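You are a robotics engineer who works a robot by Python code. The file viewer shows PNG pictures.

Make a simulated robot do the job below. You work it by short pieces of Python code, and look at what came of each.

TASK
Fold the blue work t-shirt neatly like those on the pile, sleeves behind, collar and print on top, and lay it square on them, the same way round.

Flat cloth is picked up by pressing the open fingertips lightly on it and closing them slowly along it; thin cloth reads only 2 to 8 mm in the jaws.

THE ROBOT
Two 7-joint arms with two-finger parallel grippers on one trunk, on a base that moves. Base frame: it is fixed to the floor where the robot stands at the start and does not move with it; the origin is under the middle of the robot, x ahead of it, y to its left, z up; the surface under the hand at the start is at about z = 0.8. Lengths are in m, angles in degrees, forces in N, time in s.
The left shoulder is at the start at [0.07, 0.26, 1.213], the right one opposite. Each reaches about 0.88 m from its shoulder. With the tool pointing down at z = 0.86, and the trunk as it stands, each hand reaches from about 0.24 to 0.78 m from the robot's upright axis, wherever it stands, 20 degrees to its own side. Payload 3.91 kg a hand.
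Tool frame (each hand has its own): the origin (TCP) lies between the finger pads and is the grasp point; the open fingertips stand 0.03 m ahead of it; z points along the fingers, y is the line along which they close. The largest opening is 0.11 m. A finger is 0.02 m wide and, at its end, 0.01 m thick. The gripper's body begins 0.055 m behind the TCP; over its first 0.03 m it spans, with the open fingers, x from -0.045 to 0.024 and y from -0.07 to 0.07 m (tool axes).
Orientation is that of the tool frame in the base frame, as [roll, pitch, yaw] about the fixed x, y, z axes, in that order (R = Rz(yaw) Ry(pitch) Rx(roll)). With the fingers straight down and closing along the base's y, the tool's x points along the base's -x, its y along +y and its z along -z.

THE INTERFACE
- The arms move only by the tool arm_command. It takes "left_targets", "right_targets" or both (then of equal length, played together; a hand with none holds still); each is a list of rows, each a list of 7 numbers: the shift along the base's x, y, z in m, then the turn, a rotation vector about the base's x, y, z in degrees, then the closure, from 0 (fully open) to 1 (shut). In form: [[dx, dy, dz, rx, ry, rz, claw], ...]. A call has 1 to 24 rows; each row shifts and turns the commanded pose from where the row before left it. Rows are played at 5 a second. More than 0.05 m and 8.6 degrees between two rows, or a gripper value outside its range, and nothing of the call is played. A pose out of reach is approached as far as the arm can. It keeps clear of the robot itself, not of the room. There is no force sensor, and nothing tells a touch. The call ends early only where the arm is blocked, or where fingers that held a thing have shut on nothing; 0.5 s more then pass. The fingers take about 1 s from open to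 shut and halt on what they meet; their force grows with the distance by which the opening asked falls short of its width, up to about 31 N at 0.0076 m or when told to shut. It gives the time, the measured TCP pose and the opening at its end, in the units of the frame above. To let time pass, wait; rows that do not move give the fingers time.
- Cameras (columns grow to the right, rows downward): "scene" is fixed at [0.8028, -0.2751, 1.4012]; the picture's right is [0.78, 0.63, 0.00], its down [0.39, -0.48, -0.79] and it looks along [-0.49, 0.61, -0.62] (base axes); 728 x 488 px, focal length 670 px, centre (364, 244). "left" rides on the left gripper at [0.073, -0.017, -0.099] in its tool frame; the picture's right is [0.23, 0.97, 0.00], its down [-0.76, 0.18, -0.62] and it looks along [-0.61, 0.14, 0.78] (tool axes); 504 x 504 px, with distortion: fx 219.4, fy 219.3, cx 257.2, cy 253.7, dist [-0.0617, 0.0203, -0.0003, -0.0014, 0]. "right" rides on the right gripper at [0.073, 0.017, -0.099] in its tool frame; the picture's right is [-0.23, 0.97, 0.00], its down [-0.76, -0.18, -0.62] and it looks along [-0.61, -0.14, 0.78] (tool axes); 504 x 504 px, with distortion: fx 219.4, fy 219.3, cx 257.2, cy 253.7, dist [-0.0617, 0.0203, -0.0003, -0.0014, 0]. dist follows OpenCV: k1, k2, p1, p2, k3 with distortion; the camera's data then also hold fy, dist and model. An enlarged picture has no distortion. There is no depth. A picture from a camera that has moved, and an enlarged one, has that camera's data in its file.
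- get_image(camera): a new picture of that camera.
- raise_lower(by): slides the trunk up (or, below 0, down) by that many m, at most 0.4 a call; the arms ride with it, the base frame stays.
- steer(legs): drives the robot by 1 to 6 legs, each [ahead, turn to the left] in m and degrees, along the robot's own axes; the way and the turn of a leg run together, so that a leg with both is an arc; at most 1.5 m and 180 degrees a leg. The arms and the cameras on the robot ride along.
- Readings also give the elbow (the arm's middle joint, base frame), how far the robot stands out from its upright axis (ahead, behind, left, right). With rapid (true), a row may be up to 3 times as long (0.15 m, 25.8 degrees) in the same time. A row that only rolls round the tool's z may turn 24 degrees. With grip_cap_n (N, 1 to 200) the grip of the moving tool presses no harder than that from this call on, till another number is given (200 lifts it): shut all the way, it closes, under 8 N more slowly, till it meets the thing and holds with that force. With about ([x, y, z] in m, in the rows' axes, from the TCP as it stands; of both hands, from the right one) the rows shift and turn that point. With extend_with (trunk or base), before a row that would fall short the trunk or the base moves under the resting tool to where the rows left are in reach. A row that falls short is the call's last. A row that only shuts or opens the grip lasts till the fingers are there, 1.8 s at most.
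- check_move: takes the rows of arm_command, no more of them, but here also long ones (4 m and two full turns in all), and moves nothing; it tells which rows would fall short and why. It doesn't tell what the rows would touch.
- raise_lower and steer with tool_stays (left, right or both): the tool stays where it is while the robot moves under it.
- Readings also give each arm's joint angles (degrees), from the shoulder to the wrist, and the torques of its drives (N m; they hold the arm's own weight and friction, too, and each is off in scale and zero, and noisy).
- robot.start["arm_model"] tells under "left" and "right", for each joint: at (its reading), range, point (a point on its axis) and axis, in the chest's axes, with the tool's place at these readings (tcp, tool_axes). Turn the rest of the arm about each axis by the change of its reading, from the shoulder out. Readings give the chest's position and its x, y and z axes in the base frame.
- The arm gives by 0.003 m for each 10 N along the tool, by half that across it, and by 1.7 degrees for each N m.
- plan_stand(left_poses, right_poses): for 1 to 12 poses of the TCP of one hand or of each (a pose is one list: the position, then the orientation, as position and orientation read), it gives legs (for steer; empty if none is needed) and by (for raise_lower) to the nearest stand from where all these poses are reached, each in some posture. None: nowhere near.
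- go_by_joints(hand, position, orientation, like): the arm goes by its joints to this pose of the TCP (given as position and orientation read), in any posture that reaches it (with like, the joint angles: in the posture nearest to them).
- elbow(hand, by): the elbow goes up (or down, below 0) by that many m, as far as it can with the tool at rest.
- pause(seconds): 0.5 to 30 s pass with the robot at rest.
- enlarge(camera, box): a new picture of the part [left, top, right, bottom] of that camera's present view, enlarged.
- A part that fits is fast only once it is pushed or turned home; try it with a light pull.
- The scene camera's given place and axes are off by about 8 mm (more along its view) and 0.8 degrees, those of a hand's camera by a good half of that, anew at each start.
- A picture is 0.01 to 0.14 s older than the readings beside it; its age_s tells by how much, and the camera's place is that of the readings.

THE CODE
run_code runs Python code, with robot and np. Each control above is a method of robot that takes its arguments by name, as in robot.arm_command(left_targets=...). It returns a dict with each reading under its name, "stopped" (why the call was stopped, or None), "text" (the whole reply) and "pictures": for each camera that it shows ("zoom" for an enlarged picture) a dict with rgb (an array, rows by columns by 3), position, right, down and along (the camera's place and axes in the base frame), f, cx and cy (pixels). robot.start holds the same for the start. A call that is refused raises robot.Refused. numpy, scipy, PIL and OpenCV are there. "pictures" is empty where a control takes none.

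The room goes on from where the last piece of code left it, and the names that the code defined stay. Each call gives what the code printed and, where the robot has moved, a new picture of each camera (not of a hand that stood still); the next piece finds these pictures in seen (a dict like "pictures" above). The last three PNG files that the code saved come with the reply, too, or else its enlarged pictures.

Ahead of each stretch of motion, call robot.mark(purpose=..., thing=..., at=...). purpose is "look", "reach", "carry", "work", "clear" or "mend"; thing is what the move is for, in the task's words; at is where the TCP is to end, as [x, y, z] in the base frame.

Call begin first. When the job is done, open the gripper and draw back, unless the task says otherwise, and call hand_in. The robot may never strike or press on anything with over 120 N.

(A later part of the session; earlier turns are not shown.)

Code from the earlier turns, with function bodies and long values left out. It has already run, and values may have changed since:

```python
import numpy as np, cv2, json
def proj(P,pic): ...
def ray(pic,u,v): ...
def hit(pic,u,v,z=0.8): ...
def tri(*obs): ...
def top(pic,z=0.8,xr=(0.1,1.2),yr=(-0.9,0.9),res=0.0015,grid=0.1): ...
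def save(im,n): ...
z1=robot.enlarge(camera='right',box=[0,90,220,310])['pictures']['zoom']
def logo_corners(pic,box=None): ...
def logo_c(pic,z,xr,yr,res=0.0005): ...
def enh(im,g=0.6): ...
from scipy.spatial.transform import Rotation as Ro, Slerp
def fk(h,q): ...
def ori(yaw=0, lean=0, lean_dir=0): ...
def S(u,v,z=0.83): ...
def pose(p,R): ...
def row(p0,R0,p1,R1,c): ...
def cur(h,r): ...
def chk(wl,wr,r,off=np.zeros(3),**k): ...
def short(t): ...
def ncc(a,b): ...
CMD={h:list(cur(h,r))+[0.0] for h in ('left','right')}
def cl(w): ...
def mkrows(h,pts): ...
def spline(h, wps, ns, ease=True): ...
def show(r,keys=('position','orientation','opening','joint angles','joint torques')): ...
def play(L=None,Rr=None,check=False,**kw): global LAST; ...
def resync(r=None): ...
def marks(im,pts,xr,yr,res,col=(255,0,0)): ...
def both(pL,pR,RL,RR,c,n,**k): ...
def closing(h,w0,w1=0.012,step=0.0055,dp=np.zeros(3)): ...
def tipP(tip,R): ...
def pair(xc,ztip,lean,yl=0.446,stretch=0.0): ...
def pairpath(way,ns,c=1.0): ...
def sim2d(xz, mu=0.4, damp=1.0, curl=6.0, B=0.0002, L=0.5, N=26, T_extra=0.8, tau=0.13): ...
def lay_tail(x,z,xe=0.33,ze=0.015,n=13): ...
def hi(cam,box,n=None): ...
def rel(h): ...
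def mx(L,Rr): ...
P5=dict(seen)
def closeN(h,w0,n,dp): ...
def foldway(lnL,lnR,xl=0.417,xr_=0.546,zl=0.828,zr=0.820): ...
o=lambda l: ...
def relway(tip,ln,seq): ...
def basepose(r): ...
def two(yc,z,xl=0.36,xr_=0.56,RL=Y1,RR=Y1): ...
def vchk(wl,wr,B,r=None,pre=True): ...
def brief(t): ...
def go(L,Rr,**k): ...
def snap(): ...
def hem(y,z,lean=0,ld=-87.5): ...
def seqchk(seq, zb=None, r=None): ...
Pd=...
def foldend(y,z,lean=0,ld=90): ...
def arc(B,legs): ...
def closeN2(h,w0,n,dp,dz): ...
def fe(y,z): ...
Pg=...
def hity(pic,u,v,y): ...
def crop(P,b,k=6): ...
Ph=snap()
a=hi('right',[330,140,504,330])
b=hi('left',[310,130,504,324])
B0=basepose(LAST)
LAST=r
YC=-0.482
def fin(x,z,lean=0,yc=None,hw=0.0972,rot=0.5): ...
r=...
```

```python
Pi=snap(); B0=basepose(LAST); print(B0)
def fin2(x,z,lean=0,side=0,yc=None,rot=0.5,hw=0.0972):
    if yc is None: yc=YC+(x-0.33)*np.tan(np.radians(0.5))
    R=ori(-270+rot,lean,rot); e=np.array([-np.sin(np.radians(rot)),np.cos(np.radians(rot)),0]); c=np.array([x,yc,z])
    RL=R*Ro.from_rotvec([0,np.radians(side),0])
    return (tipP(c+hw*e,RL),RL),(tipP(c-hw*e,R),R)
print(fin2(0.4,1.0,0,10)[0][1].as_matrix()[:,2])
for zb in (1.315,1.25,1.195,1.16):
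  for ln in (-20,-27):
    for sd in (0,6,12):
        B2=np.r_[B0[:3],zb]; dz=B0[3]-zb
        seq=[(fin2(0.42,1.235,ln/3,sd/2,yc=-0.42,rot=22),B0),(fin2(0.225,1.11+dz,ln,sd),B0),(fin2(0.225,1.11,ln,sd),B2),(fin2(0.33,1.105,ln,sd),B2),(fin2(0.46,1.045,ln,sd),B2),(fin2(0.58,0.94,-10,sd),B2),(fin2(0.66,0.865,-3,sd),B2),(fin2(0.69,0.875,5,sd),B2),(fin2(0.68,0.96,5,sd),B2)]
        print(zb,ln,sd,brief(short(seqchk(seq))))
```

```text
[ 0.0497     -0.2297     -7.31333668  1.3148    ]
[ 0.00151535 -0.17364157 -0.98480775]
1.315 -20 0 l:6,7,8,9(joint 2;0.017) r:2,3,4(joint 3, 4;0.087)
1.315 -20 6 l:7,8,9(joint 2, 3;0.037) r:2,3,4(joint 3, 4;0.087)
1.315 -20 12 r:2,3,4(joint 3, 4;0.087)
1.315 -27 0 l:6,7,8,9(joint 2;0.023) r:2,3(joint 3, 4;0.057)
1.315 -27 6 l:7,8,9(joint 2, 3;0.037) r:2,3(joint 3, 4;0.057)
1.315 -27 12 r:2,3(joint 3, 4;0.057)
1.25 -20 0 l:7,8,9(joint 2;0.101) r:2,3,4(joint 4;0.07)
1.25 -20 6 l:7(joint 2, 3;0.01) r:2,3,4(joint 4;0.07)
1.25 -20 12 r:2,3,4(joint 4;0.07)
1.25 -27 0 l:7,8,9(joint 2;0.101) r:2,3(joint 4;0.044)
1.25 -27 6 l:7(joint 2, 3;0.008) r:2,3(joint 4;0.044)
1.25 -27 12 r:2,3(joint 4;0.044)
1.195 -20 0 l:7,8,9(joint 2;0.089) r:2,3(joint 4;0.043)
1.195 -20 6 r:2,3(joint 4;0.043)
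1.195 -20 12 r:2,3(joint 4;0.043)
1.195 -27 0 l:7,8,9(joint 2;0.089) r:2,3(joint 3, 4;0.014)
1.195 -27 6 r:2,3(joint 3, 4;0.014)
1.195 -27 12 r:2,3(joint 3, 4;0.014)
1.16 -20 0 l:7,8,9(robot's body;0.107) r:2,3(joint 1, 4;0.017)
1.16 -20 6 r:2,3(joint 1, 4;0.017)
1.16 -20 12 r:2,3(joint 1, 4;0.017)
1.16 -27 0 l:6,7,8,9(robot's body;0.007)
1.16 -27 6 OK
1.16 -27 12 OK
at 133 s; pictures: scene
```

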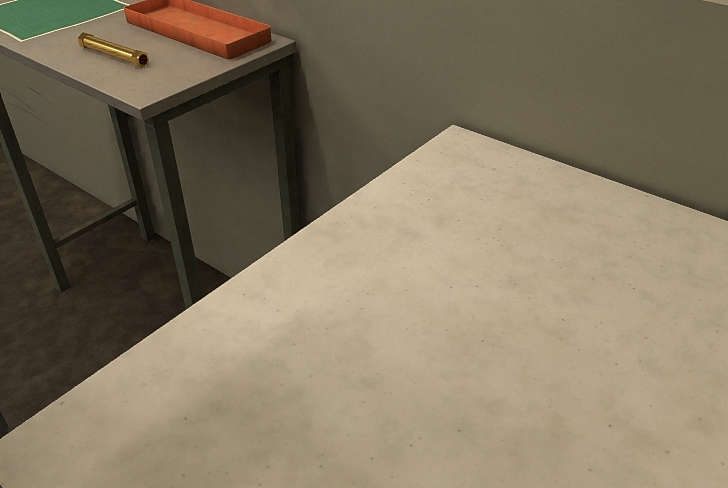

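```python
c0=(CMD['left'][0]+CMD['right'][0])/2; d=CMD['left'][0]-CMD['right'][0]; rot0=np.degrees(np.arctan2(-d[0],d[1])); print(c0,rot0)
way=[fin2(c0[0]+(0.23-c0[0])*f,1.215+0.05*min(1,f*2),-27*f,3*f,c0[1]+(-0.483-c0[1])*min(1,f*1.1),rot=rot0+(0.5-rot0)*min(1,f*1.2)) for f in (0.25,0.5,0.75,1)]
L,Rr=pairpath(way,[5,4,4,6])
r=go(L,Rr)
if r:
    print(r['left_elbow'],r['right_elbow'],r['stands out']); Pj=snap()
```

```text
[ 0.54785 -0.3506   1.24475] 38.95053015577803
t 136.8 stopped None chest [0.0498, -0.2298, 1.3152] [0.0475, -0.2321, -7.4]
  left [0.2429, -0.3851, 1.2919] [152.6, -2.7, -88.1] 0.0051 [124.0, -10.3, -79.8, 106.3, -52.5, 48.5, -29.6] [15.36, 4.76, 6.92, -5.55, 0.82, 0.4, 0.02] err [ 0.0002 -0.001   0.0002]
  right [0.2441, -0.5801, 1.2915] [153.2, 0.0, -89.3] 0.0059 [157.7, 46.4, -123.7, 142.8, -74.4, 67.9, 76.9] [7.76, -7.72, 6.85, -5.46, 0.02, 0.64, -0.15] err [-0.0004 -0.     -0.0002]
[0.438, -0.116, 1.525] [0.174, -0.766, 1.567] [0.46, 0.28, 0.33, 0.6]
at 139 s; pictures: scene, right, left
```

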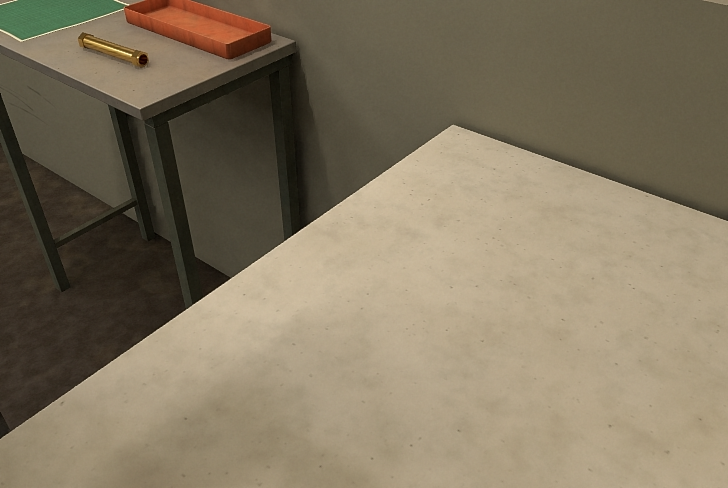

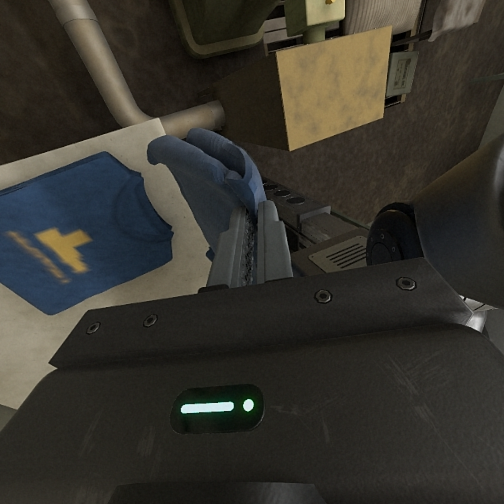

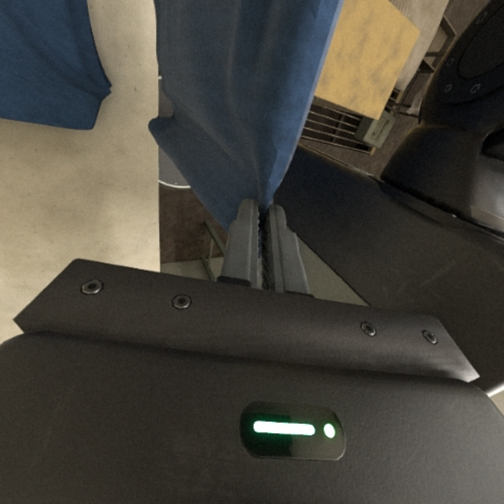

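```python
zr=hi('right',[120,100,290,270]); zl=hi('left',[90,40,330,280])
save(np.hstack([enh(zl['rgb'],0.7),enh(zr['rgb'],0.7)]),'b.png')
xr,yr=(0.1,0.74),(-0.70,-0.26)
save(np.hstack([enh(top(P,0.845,xr,yr,0.0008,0.05),0.8) for P in (Pj['left'],Pj['right'],Pi['right'])]),'c.png')
print('hem R',hit(Pj['right'],148,150,0.975),'upper R',hit(Pj['right'],187,133,0.935),'hem L',hit(Pj['left'],149,124,0.975))
print(Pj['left']['position'],Pj['right']['position'])
```

```text
hem R [ 0.27436162 -0.61261995  0.975     ] upper R [ 0.20010837 -0.61464329  0.935     ] hem L [ 0.26364369 -0.39044039  0.975     ]
[ 0.3055 -0.4522  1.3751] [ 0.2739 -0.6538  1.3867]
at 139 s; pictures: b.png, c.png
```

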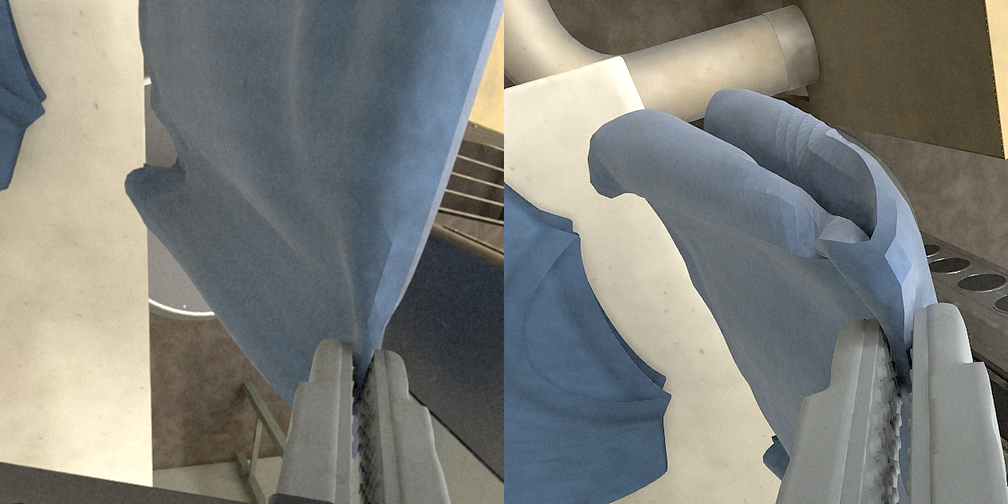

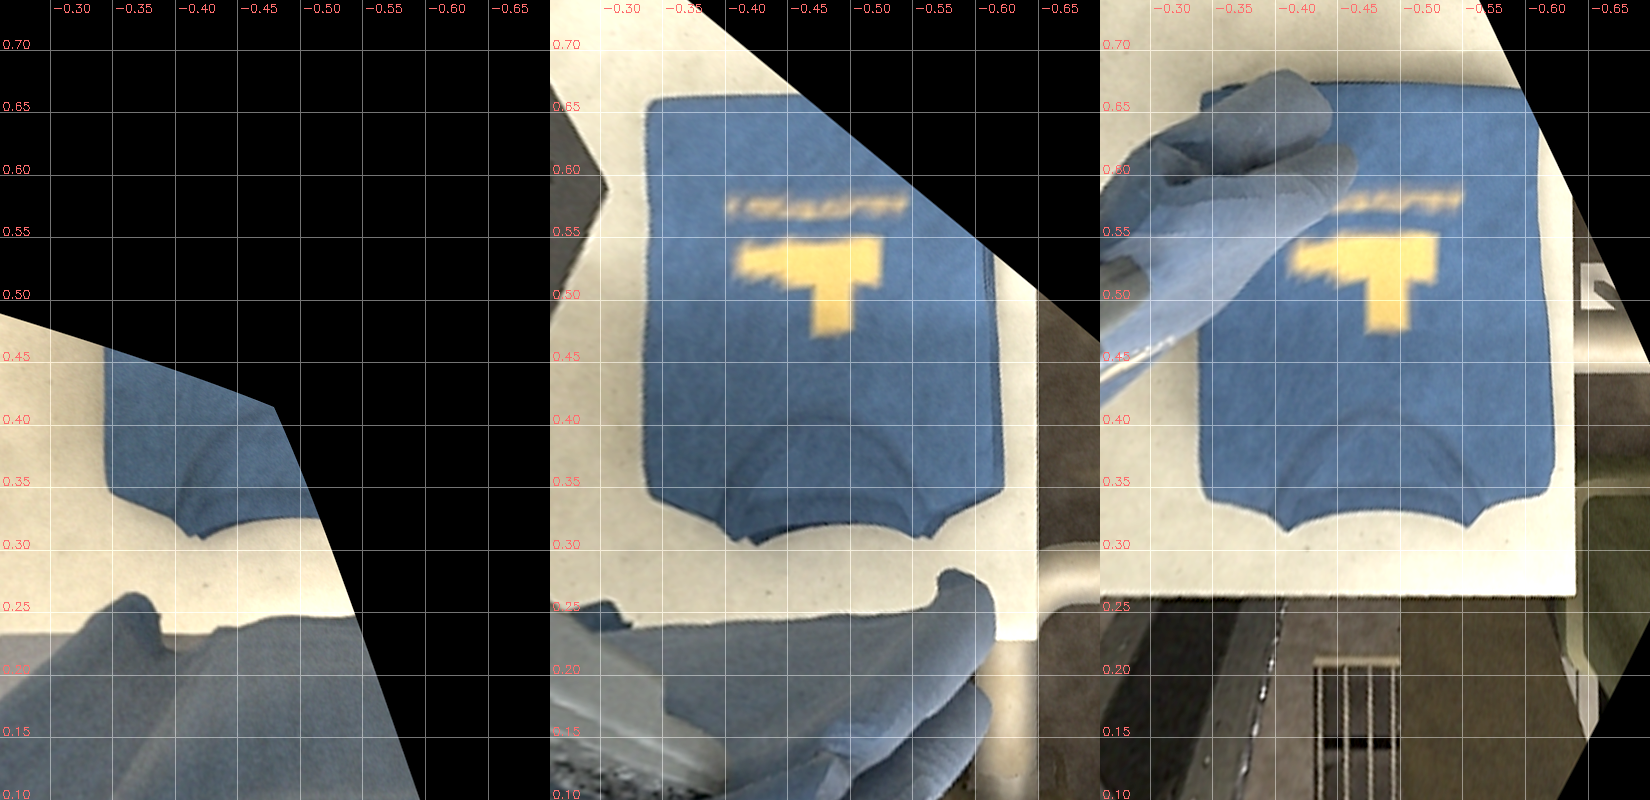

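```python
YC=-0.481
r=robot.raise_lower(by=-0.155); LAST=r; resync(r); show(r)
if not r['stopped']:
    Pk=snap()
    save(np.hstack([enh(Pk['left']['rgb'],0.8),enh(Pk['right']['rgb'],0.8)]),'a.png')
    L,Rr=pairpath([fin2(0.33,1.107,-27,4),fin2(0.43,1.066,-25,6)],[6,6])
    r=go(L,Rr)
    if r:
        Pl=snap()
        zr=hi('right',[60,20,360,320]); zl=hi('left',[60,0,380,320])
        save(np.hstack([enh(zl['rgb'],0.7),enh(zr['rgb'],0.7)]),'b.png')
```

```text
t 141.3 stopped None chest [0.0491, -0.2296, 1.159] [0.0475, -0.2321, -7.4]
  left [0.2418, -0.3842, 1.1373] [152.9, -2.7, -88.1] 0.0051 [124.9, -10.1, -80.4, 106.4, -51.2, 48.9, -29.0] [14.53, 5.66, 6.28, -5.39, 0.96, 0.3, -0.06] err [0. 0. 0.]
  right [0.2438, -0.5794, 1.1374] [153.2, 0.0, -89.3] 0.0059 [157.5, 46.4, -123.0, 142.6, -75.0, 68.3, 76.7] [7.39, -6.58, 6.67, -4.98, 0.13, 0.41, -0.02] err [0. 0. 0.]
t 144.8 stopped None chest [0.0493, -0.2299, 1.1593] [0.0475, -0.2321, -7.4]
  left [0.4428, -0.3801, 1.092] [154.8, -5.3, -86.9] 0.0051 [124.7, -7.6, -107.8, 83.4, -51.9, 59.1, -64.2] [20.76, 4.79, 6.28, -5.45, 0.51, 0.47, 0.01] err [ 0.0011 -0.0004 -0.001 ]
  right [0.4439, -0.5776, 1.0923] [154.6, 0.0, -89.8] 0.0059 [139.1, 22.5, -141.3, 102.8, -74.0, 58.9, 48.6] [15.56, -1.51, 7.48, -4.89, -0.36, 0.19, -0.08] err [ 0.0004 -0.0004 -0.0009]
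at 146 s; pictures: scene, right, left, a.png, b.png
```

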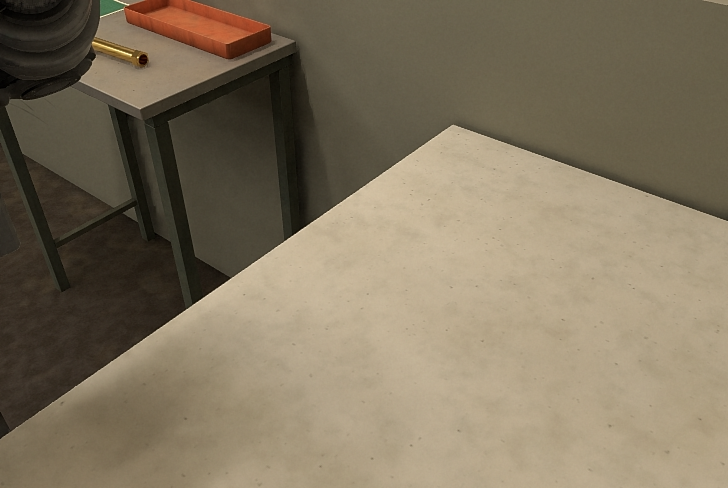

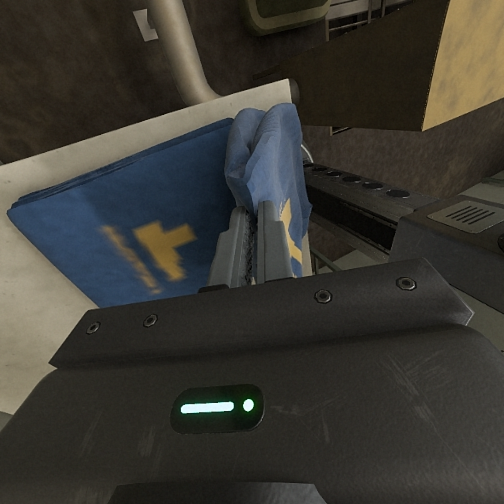

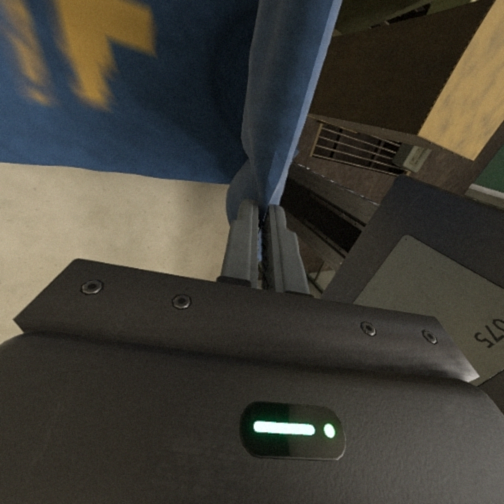

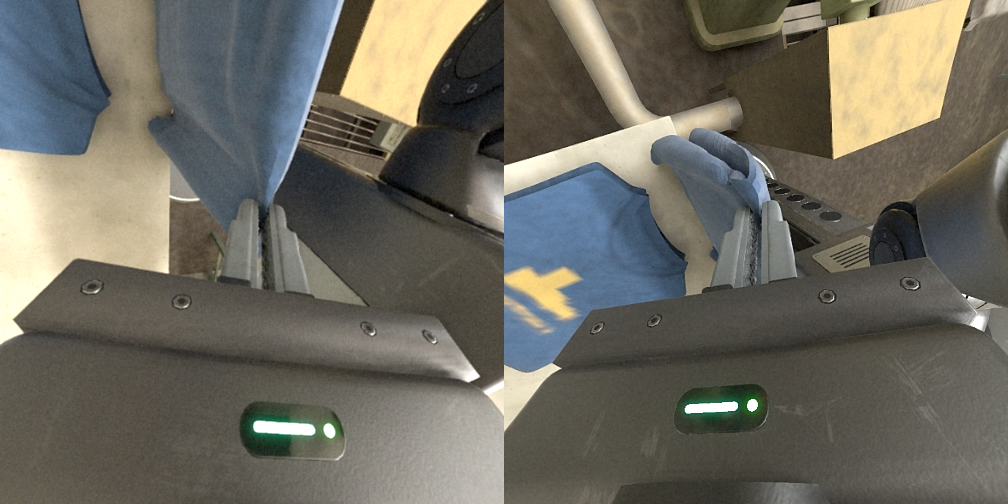

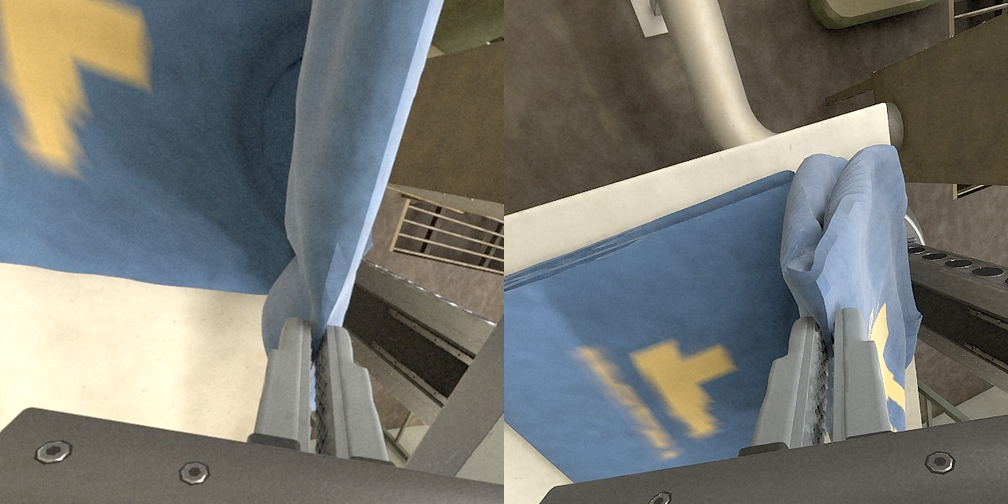

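```python
L,Rr=pairpath([fin2(0.51,1.012,-20,7),fin2(0.585,0.94,-13,8),fin2(0.638,0.882,-8,8)],[5,5,6])
r=go(L,Rr)
if r:
    Pm=snap()
    xr,yr=(0.2,0.74),(-0.70,-0.26)
    save(np.hstack([enh(top(P,0.865,xr,yr,0.0008,0.05),0.8) for P in (Pm['left'],Pm['right'])]),'c.png')
```

```text
t 149.4 stopped None chest [0.049, -0.2296, 1.1599] [0.0475, -0.2321, -7.4]
  left [0.6413, -0.377, 0.9111] [172.2, -7.8, -88.5] 0.0051 [105.5, -19.2, -139.4, 49.6, -40.1, 52.3, -84.7] [25.87, 2.46, 2.54, -7.19, 0.21, -0.21, 0.03] err [ 0.0001 -0.0001 -0.0003]
  right [0.6422, -0.5756, 0.9111] [171.8, 0.1, -89.6] 0.0051 [106.0, 13.1, -134.8, 59.8, -68.2, 38.7, 37.1] [21.06, 1.7, 7.01, -4.59, 0.4, -0.46, -0.07] err [-0.0008 -0.0001 -0.0006]
at 152 s; pictures: scene, right, left, c.png
```

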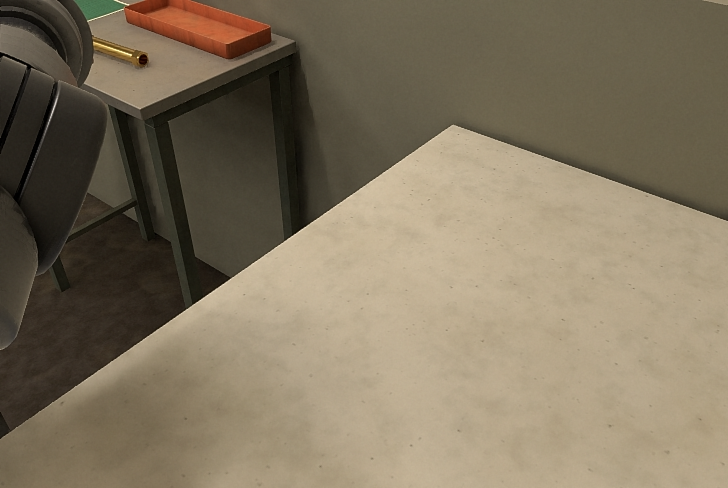

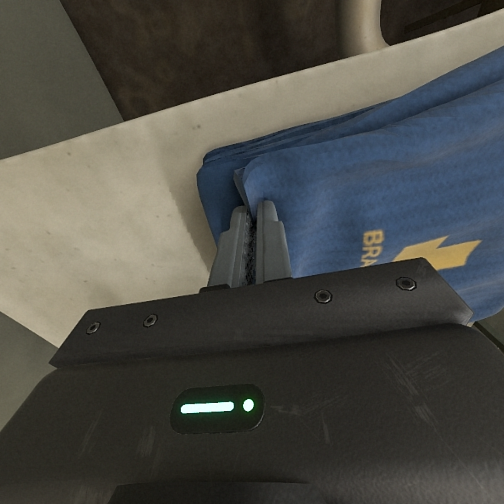

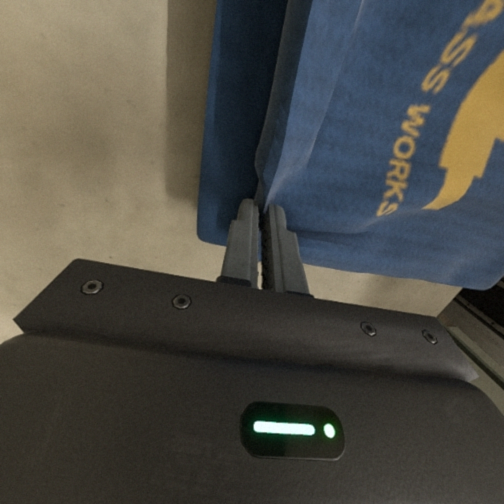

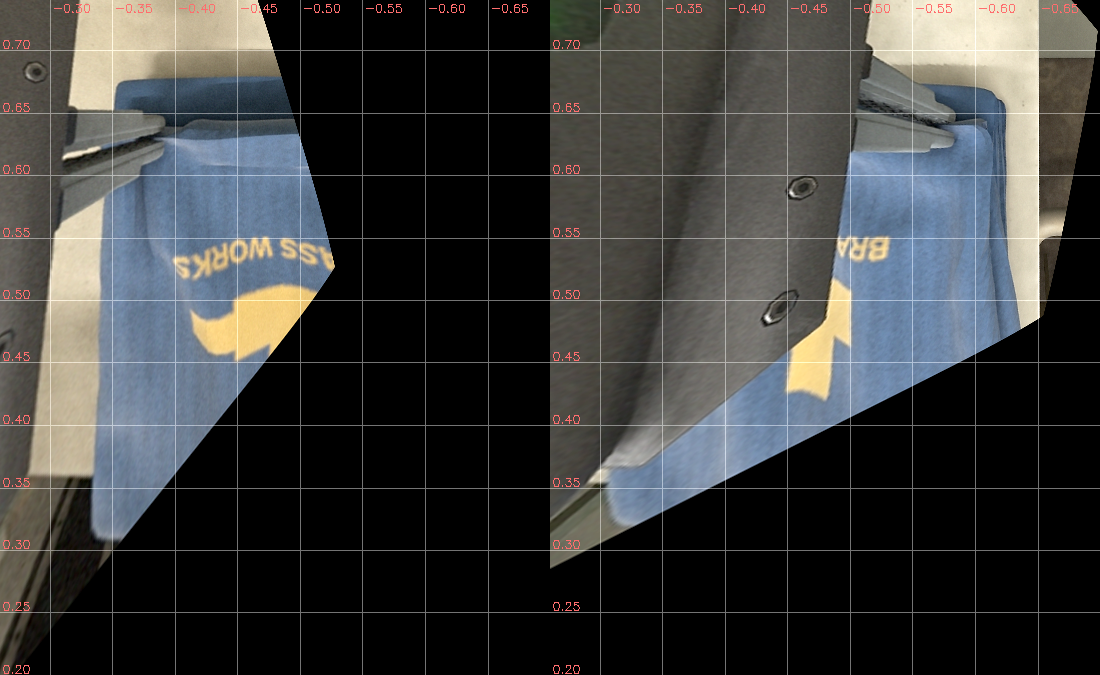

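```python
zr=hi('right',[190,0,504,314]); zl=hi('left',[250,60,504,314]); 
save(np.hstack([enh(zl['rgb'],0.7),enh(zr['rgb'],0.7)]),'b.png')
zr2=hi('right',[384,220,504,340]); zl2=hi('left',[404,220,504,320])
save(np.hstack([enh(zl2['rgb'],0.7),enh(zr2['rgb'],0.7)]),'a.png')
xr,yr=(0.2,0.74),(-0.70,-0.26)
save(np.hstack([enh(top(P,0.88,xr,yr,0.0008,0.05),0.8) for P in (Pm['left'],Pm['right'])]),'c.png')
print(Pm['left']['position'],Pm['right']['position'])
```

```text
[ 0.6728 -0.4363  1.0162] [ 0.6397 -0.6498  1.0104]
at 157 s; pictures: b.png, a.png, c.png
```

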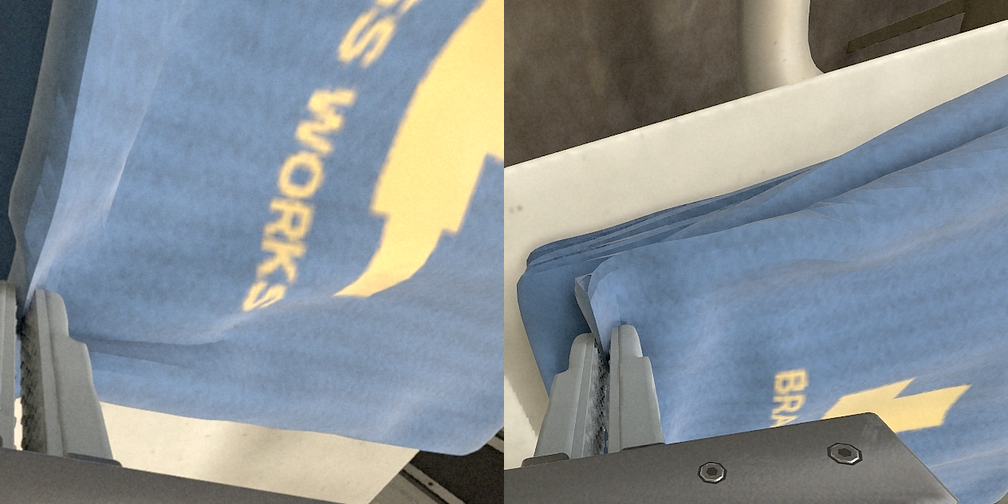

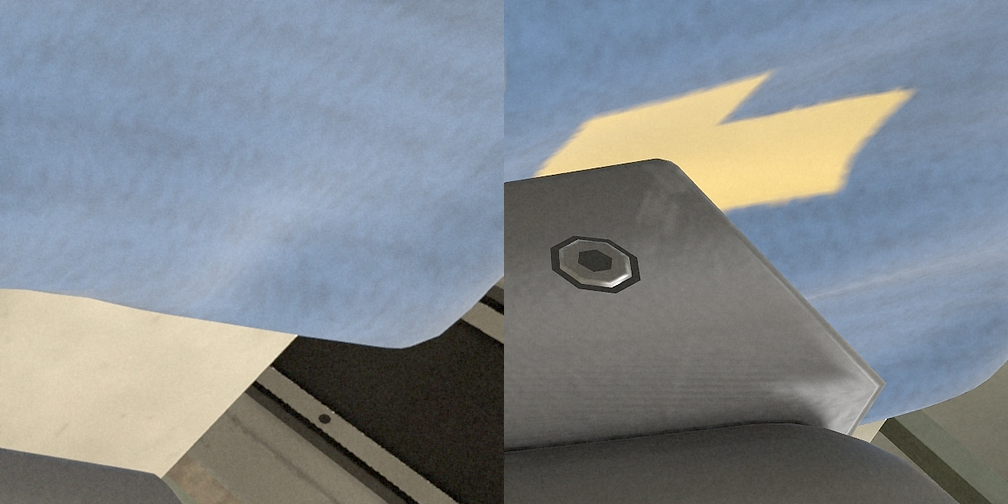

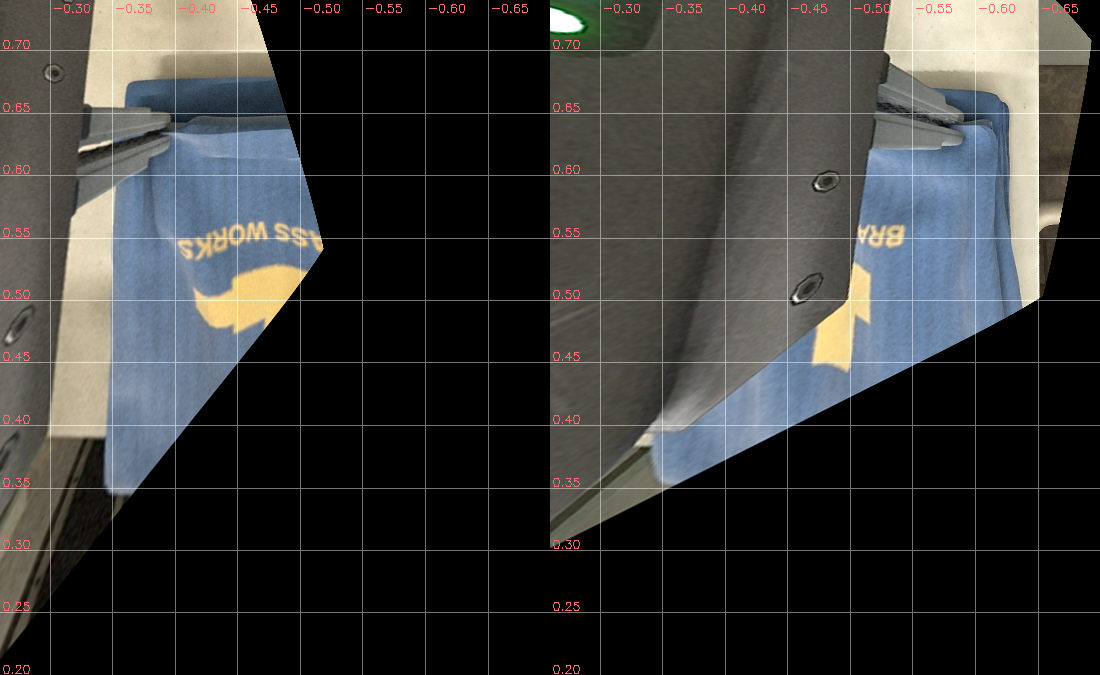

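```python
def seqrows(steps):
    W=[fin2(x,z,l,sd) for x,z,l,sd,c in steps]
    return [(w[0][0],w[0][1],st[4]) for w,st in zip(W,steps)],[(w[1][0],w[1][1],st[4]) for w,st in zip(W,steps)]
s1=[(0.644,0.878,-7,8,1.0),(0.653,0.873,-5,8,1.0),(0.661,0.868,-4,8,1.0),(0.666,0.865,-3,8,1.0),(0.667,0.863,-3,8,1.0)]
s2=[(0.669,0.863,-2,8,cl(0.013)),(0.674,0.863,-1,8,cl(0.022)),(0.680,0.864,0,8,cl(0.029)),(0.688,0.866,2,8,cl(0.033)),(0.696,0.871,4,9,cl(0.033)),(0.701,0.882,6,10,cl(0.033)),(0.702,0.902,7,11,cl(0.037)),(0.698,0.93,7,12,cl(0.045))]
L,Rr=seqrows(s1+s2); print(short(play(L,Rr,check=True)))
if 'every row' in play(L,Rr,check=True):
    r=go(L[:5],Rr[:5])
    Pn=snap()
    save(np.hstack([enh(top(P,0.872,xr,yr,0.0008,0.05),0.8) for P in (Pn['left'],Pn['right'])]),'c.png')
```

```text
every row is in reach
t 163.2 stopped None chest [0.0461, -0.2288, 1.1597] [0.0474, -0.2321, -7.4]
  left [0.6645, -0.3764, 0.898] [176.9, -8.1, -89.3] 0.0053 [102.1, -20.8, -141.1, 43.0, -41.9, 50.2, -89.1] [21.04, 2.14, -0.42, -6.05, -0.17, -1.65, 0.04] err [-0.0032  0.0003  0.0053]
  right [0.6669, -0.5745, 0.8974] [176.6, 0.1, -89.7] 0.0048 [102.5, 12.4, -131.8, 54.1, -67.1, 34.4, 35.3] [18.88, 2.71, 5.48, -4.35, 0.94, -1.36, -0.06] err [-0.0025  0.0007  0.0044]
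at 163 s; pictures: scene, right, left, c.png
```

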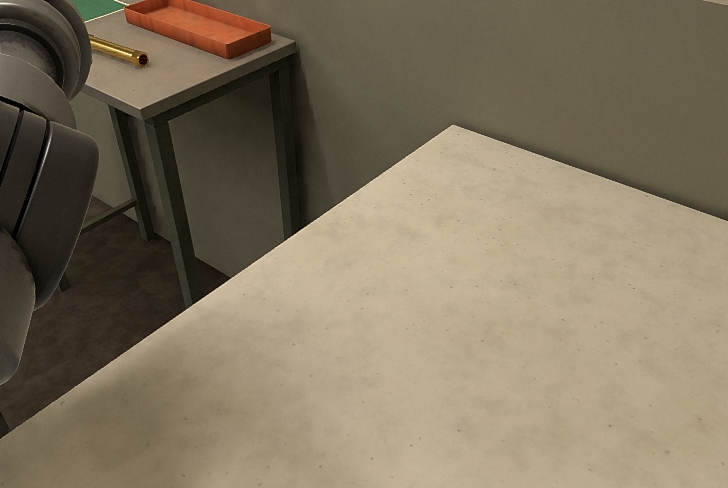

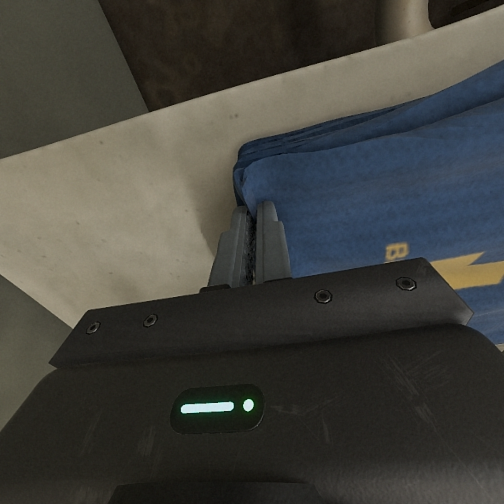

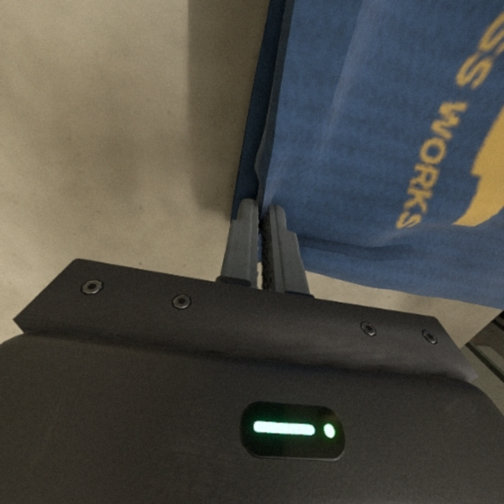

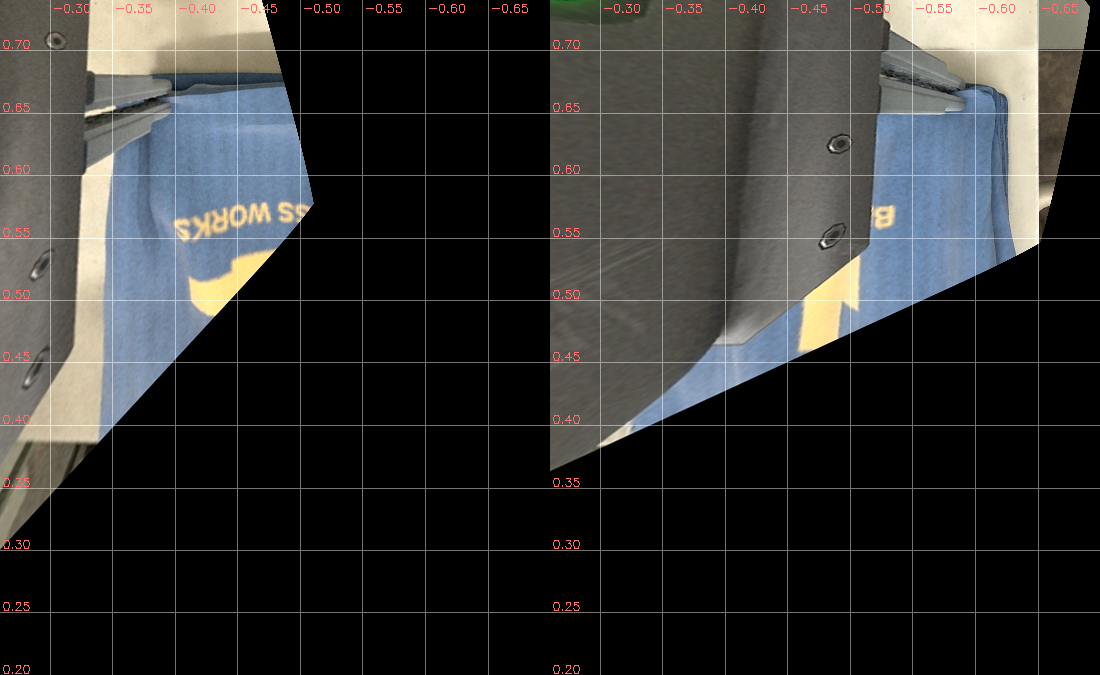

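```python
s2=[(0.666,0.871,-3,8,1.0),(0.670,0.874,-2,8,1.0),(0.672,0.874,-2,8,cl(0.013)),(0.676,0.874,-1,8,cl(0.022)),(0.681,0.875,0,8,cl(0.029)),(0.688,0.877,2,8,cl(0.033)),(0.696,0.882,4,9,cl(0.033)),(0.701,0.893,6,10,cl(0.033)),(0.702,0.912,7,11,cl(0.037)),(0.696,0.94,7,12,cl(0.045))]
L,Rr=seqrows(s2)
keep={h:list(CMD[h]) for h in CMD}; CMD['left']=list(L[-1]); CMD['right']=list(Rr[-1])
Ru=ori(-269.5,0,0); RuL=Ru*Ro.from_rotvec([0,np.radians(10),0])
L2=spline('left',[([0.60,-0.32,1.07],RuL,cl(0.11))],[7]); R2=spline('right',[([0.56,-0.60,1.10],Ru,cl(0.11))],[7])
CMD.update(keep)
t=play(L+L2,Rr+R2,check=True); print(short(t),mx(L+L2,Rr+R2))
if 'every row' in t:
    robot.mark(purpose='clear',thing='folded blue work t-shirt on the pile',at=[0.60,-0.32,1.07])
    r=go(L+L2,Rr+R2)
    Po=snap()
    save(np.hstack([enh(top(P,0.885,xr,yr,0.0008,0.05),0.8) for P in (Po['left'],Po['right'])]),'c.png')
```

```text
every row is in reach (np.float64(0.0313), np.float64(2.24))
t 167.1 stopped None chest [0.0496, -0.2296, 1.159] [0.0475, -0.2321, -7.4]
  left [0.6008, -0.3196, 1.0698] [-179.8, -10.0, -89.4] 0.11 [122.6, -1.1, -113.5, 78.1, -61.0, 36.6, -86.8] [22.69, 2.62, 5.48, -4.72, 0.35, 0.01, 0.11] err [ 0.0008  0.0004 -0.0002]
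  right [0.5603, -0.6004, 1.0997] [-179.9, 0.1, -89.7] 0.11 [134.0, 28.1, -130.5, 90.5, -73.5, 37.7, 46.5] [15.99, -1.71, 9.46, -4.66, 0.37, -0.28, -0.02] err [ 0.0003 -0.0004 -0.0003]
at 167 s; pictures: scene, right, left, c.png
```

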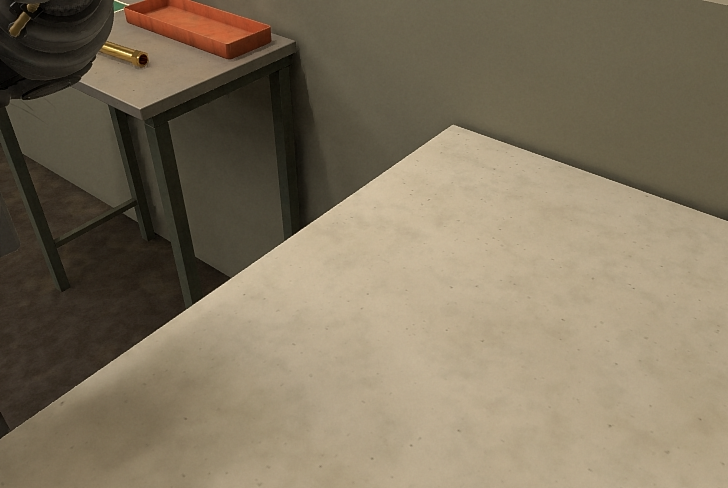

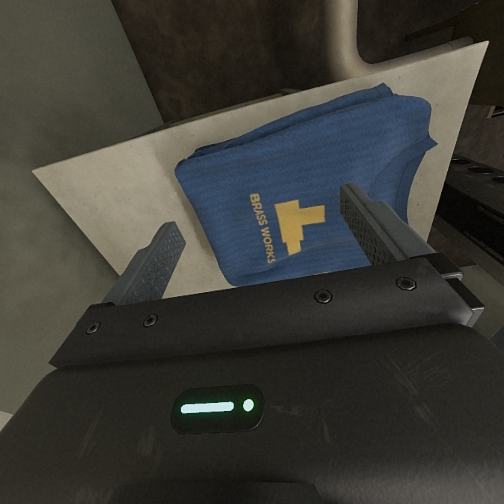

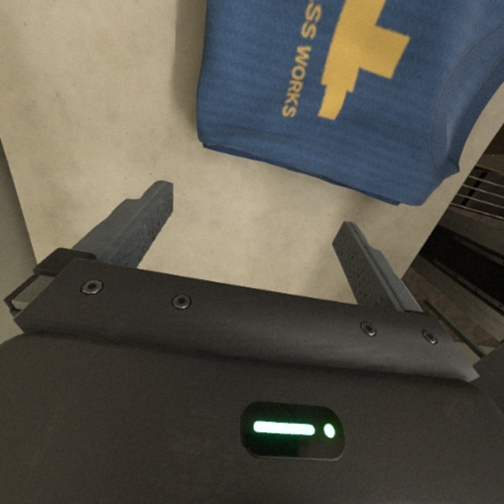

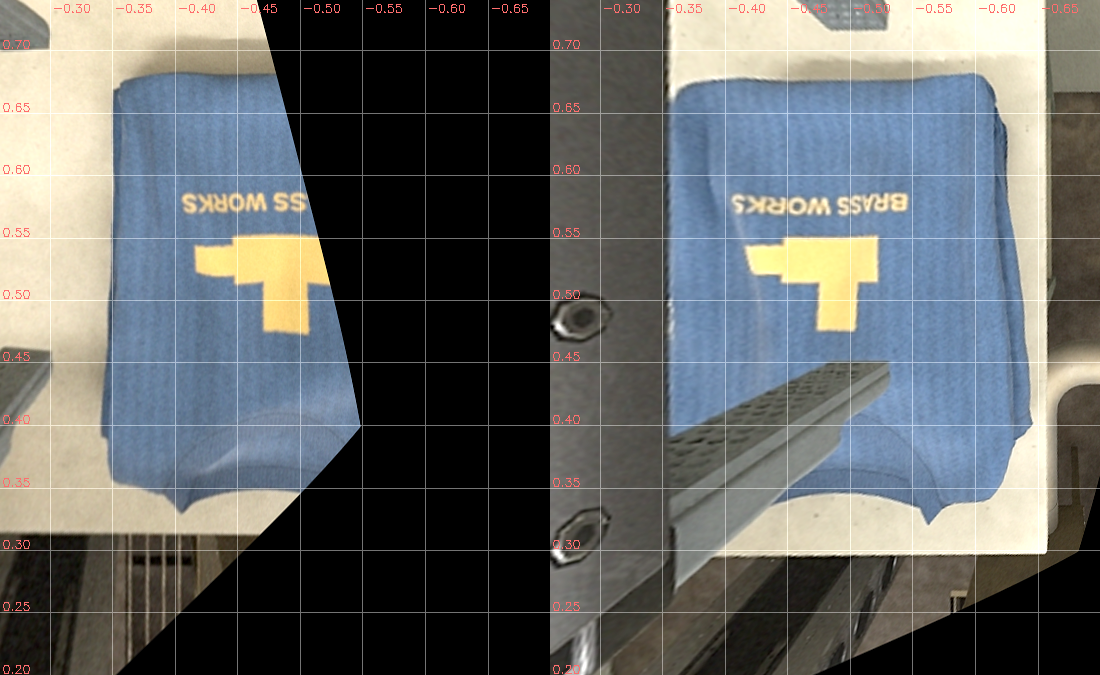

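```python
zr=hi('right',[160,40,460,340]); zl=hi('left',[180,0,504,260])
save(np.hstack([enh(zl['rgb'],0.7),enh(zr['rgb'],0.7)]),'a.png')
zr2=hi('right',[300,60,450,210]); zr3=hi('right',[165,90,315,240])
save(np.hstack([enh(zr3['rgb'],0.7),enh(zr2['rgb'],0.7)]),'b.png')
def T(pl_,pr_,z=0.885): 
    p,e=tri((Po['left'],*proj([*pl_,z],Po['left'])),(Po['right'],*proj([*pr_,z],Po['right']))); return np.round(p,3),np.round(e,4)
print('stemL',T((0.475,-0.470),(0.476,-0.474)),'stemR',T((0.473,-0.506),(0.476,-0.504)),'S',T((0.577,-0.406),(0.577,-0.406)),'nose',T((0.544,-0.416),(0.544,-0.416)))
print(Po['left']['position'],Po['right']['position'])
for z in (0.85,0.865,0.88): print(z,'hem corner',hit(Po['right'],385,85,z),'tipR',hit(Po['right'],438,143,z),'tipL',hit(Po['left'],459,174,z))
```

```text
stemL (array([ 0.474, -0.471,  0.881]), array([0.001, 0.001])) stemR (array([ 0.476, -0.505,  0.888]), array([0.0011, 0.0011])) S (array([ 0.577, -0.406,  0.885]), array([0., 0.])) nose (array([ 0.544, -0.416,  0.885]), array([0., 0.]))
[ 0.6177 -0.3747  1.1801] [ 0.5434 -0.6746  1.1976]
0.85 hem corner [ 0.38204816 -0.63902281  0.85      ] tipR [ 0.29476593 -0.55011509  0.85      ] tipL [ 0.29221577 -0.40471986  0.85      ]
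0.865 hem corner [ 0.38901098 -0.64055807  0.865     ] tipR [ 0.30549524 -0.55548699  0.865     ] tipL [ 0.30700603 -0.40335573  0.865     ]
0.88 hem corner [ 0.3959738  -0.64209334  0.88      ] tipR [ 0.31622456 -0.56085889  0.88      ] tipL [ 0.32179628 -0.40199161  0.88      ]
at 167 s; pictures: a.png, b.png
```

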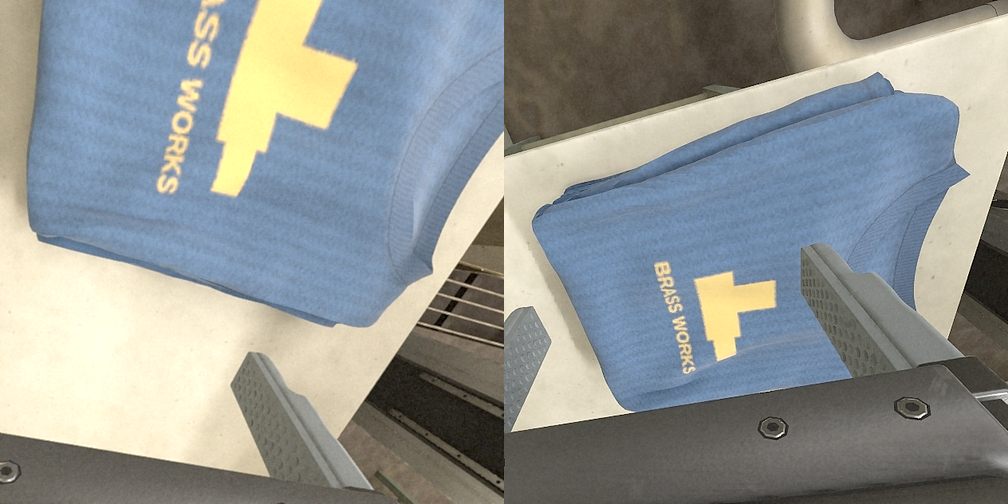

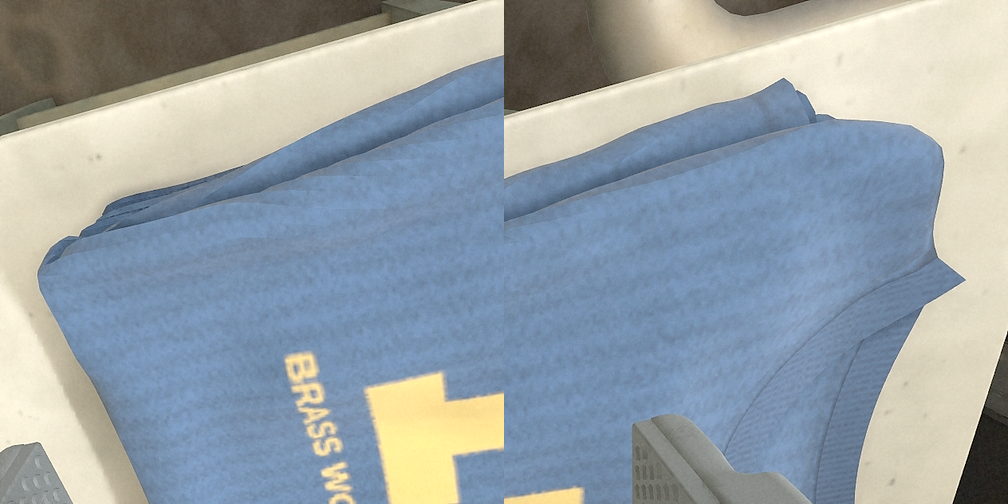

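```python
c=cl(0.09); Ru=ori(-270)
robot.mark(purpose='work',thing='folded blue work t-shirt: pat its right edge flush with the pile',at=[0.455,-0.627,0.882])
Ra=spline('right',[([0.47,-0.668,0.97],Ru,c),([0.455,-0.670,0.89],Ru,c),([0.455,-0.655,0.882],Ru,c),([0.455,-0.626,0.882],Ru,c)],[5,4,2,6])
r=go(None,Ra)
if r and not r['stopped']:
    q=robot.get_image(camera='right')['pictures']['right']; save(enh(q['rgb'],0.8),'a.png')
    robot.mark(purpose='clear',thing='folded blue work t-shirt on the pile',at=[0.50,-0.62,1.13])
    Rb=spline('right',[([0.455,-0.648,0.888],Ru,c),([0.465,-0.655,0.96],Ru,cl(0.11)),([0.50,-0.62,1.13],Ru,0.0)],[3,3,6])
    r=go(None,Rb)
    Pp=snap()
    save(np.hstack([enh(top(P,0.88,xr,yr,0.0008,0.05),0.8) for P in (Pp['left'],Pp['right'])]),'c.png')
    zr=hi('right',[130,40,450,360]); zl=hi('left',[180,0,504,260])
    save(np.hstack([enh(zl['rgb'],0.7),enh(zr['rgb'],0.7)]),'b.png')
```

```text
t 171.6 stopped None chest [0.0495, -0.23, 1.1603] [0.0475, -0.2321, -7.4]
  left [0.6007, -0.3197, 1.0693] [-179.8, -10.0, -89.4] 0.11 [122.4, -1.1, -113.6, 78.2, -60.9, 36.4, -86.8] [22.74, 2.48, 6.15, -5.5, 0.42, 0.12, 0.07] err [ 0.0007  0.0003 -0.0007]
  right [0.4552, -0.6275, 0.8809] [179.7, 0.2, -90.0] 0.0906 [109.1, 48.2, -122.8, 117.8, -68.1, 3.2, 59.1] [14.33, -1.89, 10.15, -1.35, 0.56, 0.06, -0.11] err [ 0.0002 -0.0015 -0.0011]
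t 174.6 stopped None chest [0.0494, -0.2299, 1.1597] [0.0475, -0.2321, -7.4]
  left [0.6005, -0.3197, 1.0694] [-179.8, -10.0, -89.4] 0.11 [122.5, -1.1, -113.6, 78.2, -60.9, 36.5, -86.8] [22.54, 2.61, 5.88, -4.82, 0.44, 0.14, 0.15] err [ 0.0005  0.0003 -0.0006]
  right [0.5006, -0.6212, 1.1294] [179.6, 0.3, -90.3] 0.1098 [142.6, 34.8, -131.3, 101.5, -76.0, 39.3, 48.9] [13.75, -4.34, 9.4, -4.79, 0.37, -0.31, -0.06] err [ 0.0006 -0.0012 -0.0006]
at 175 s; pictures: scene, right, a.png, c.png, b.png
```

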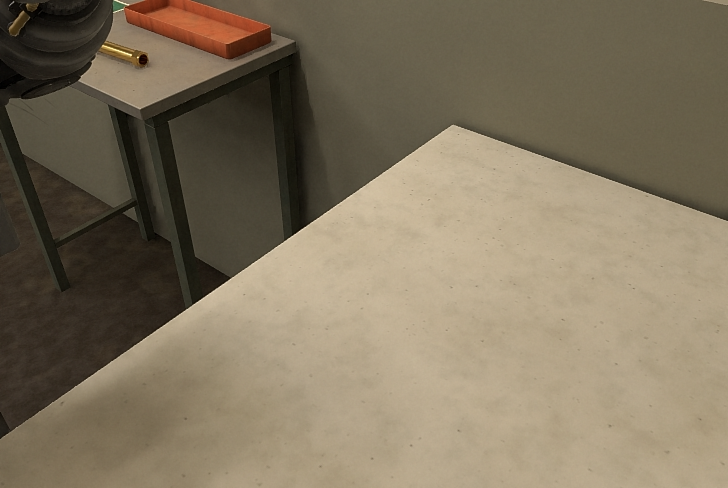

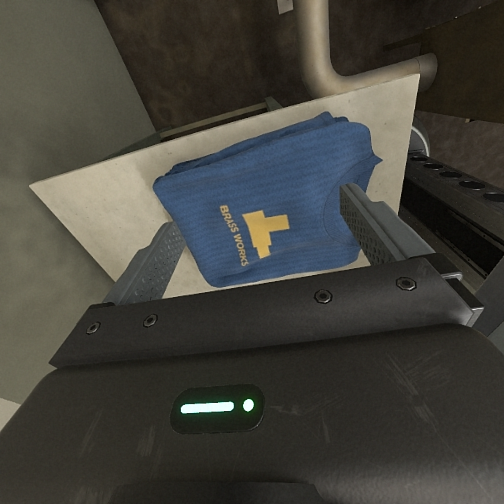

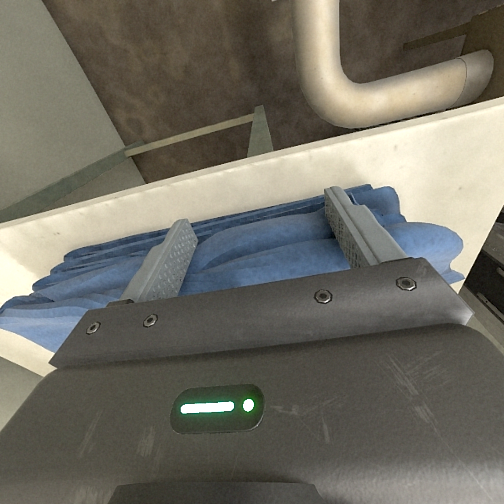

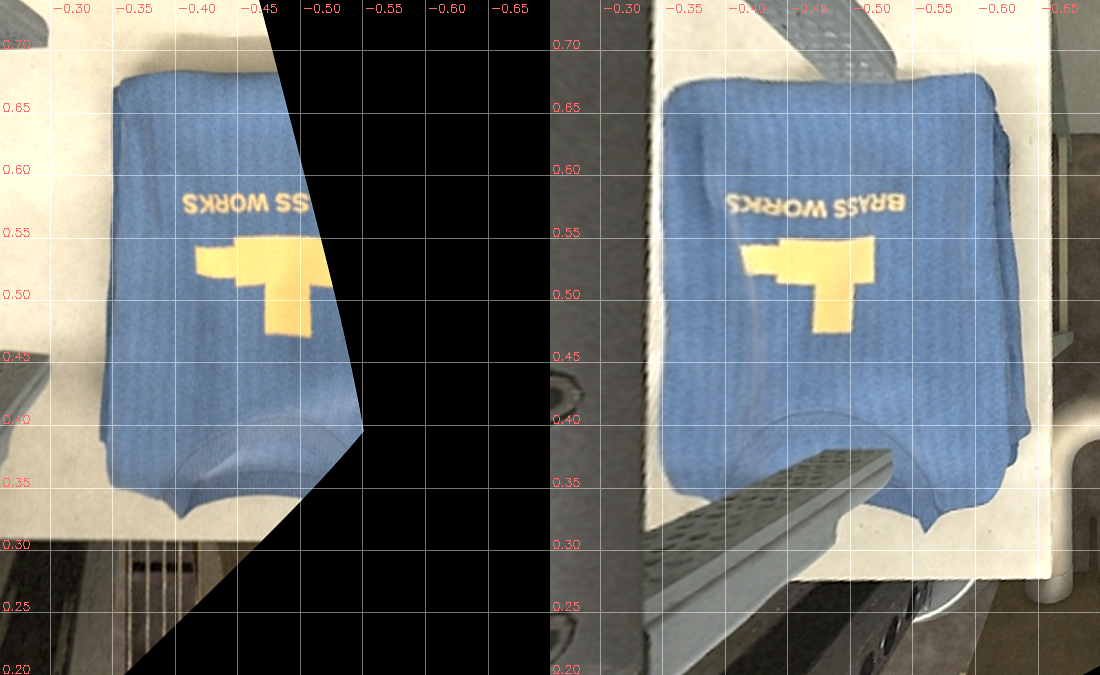

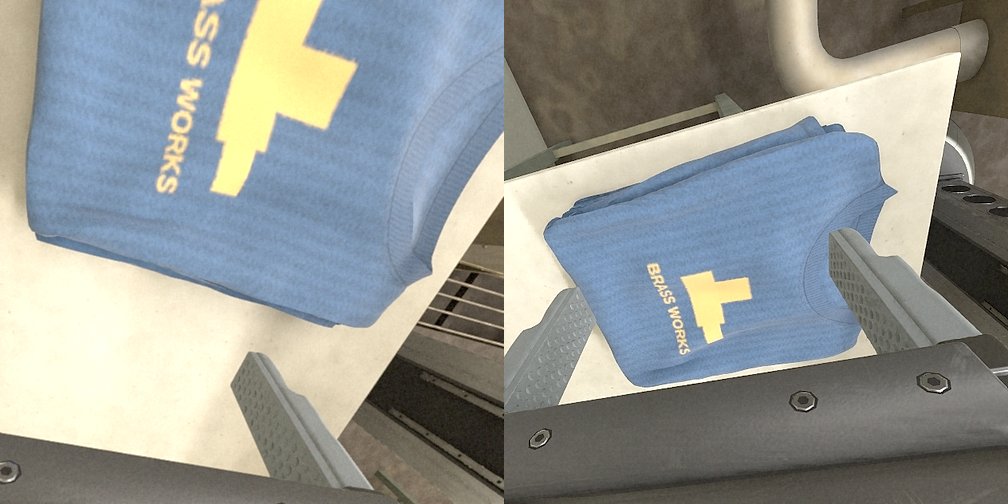

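Request:
hand_in()

```text
Handed in.
```

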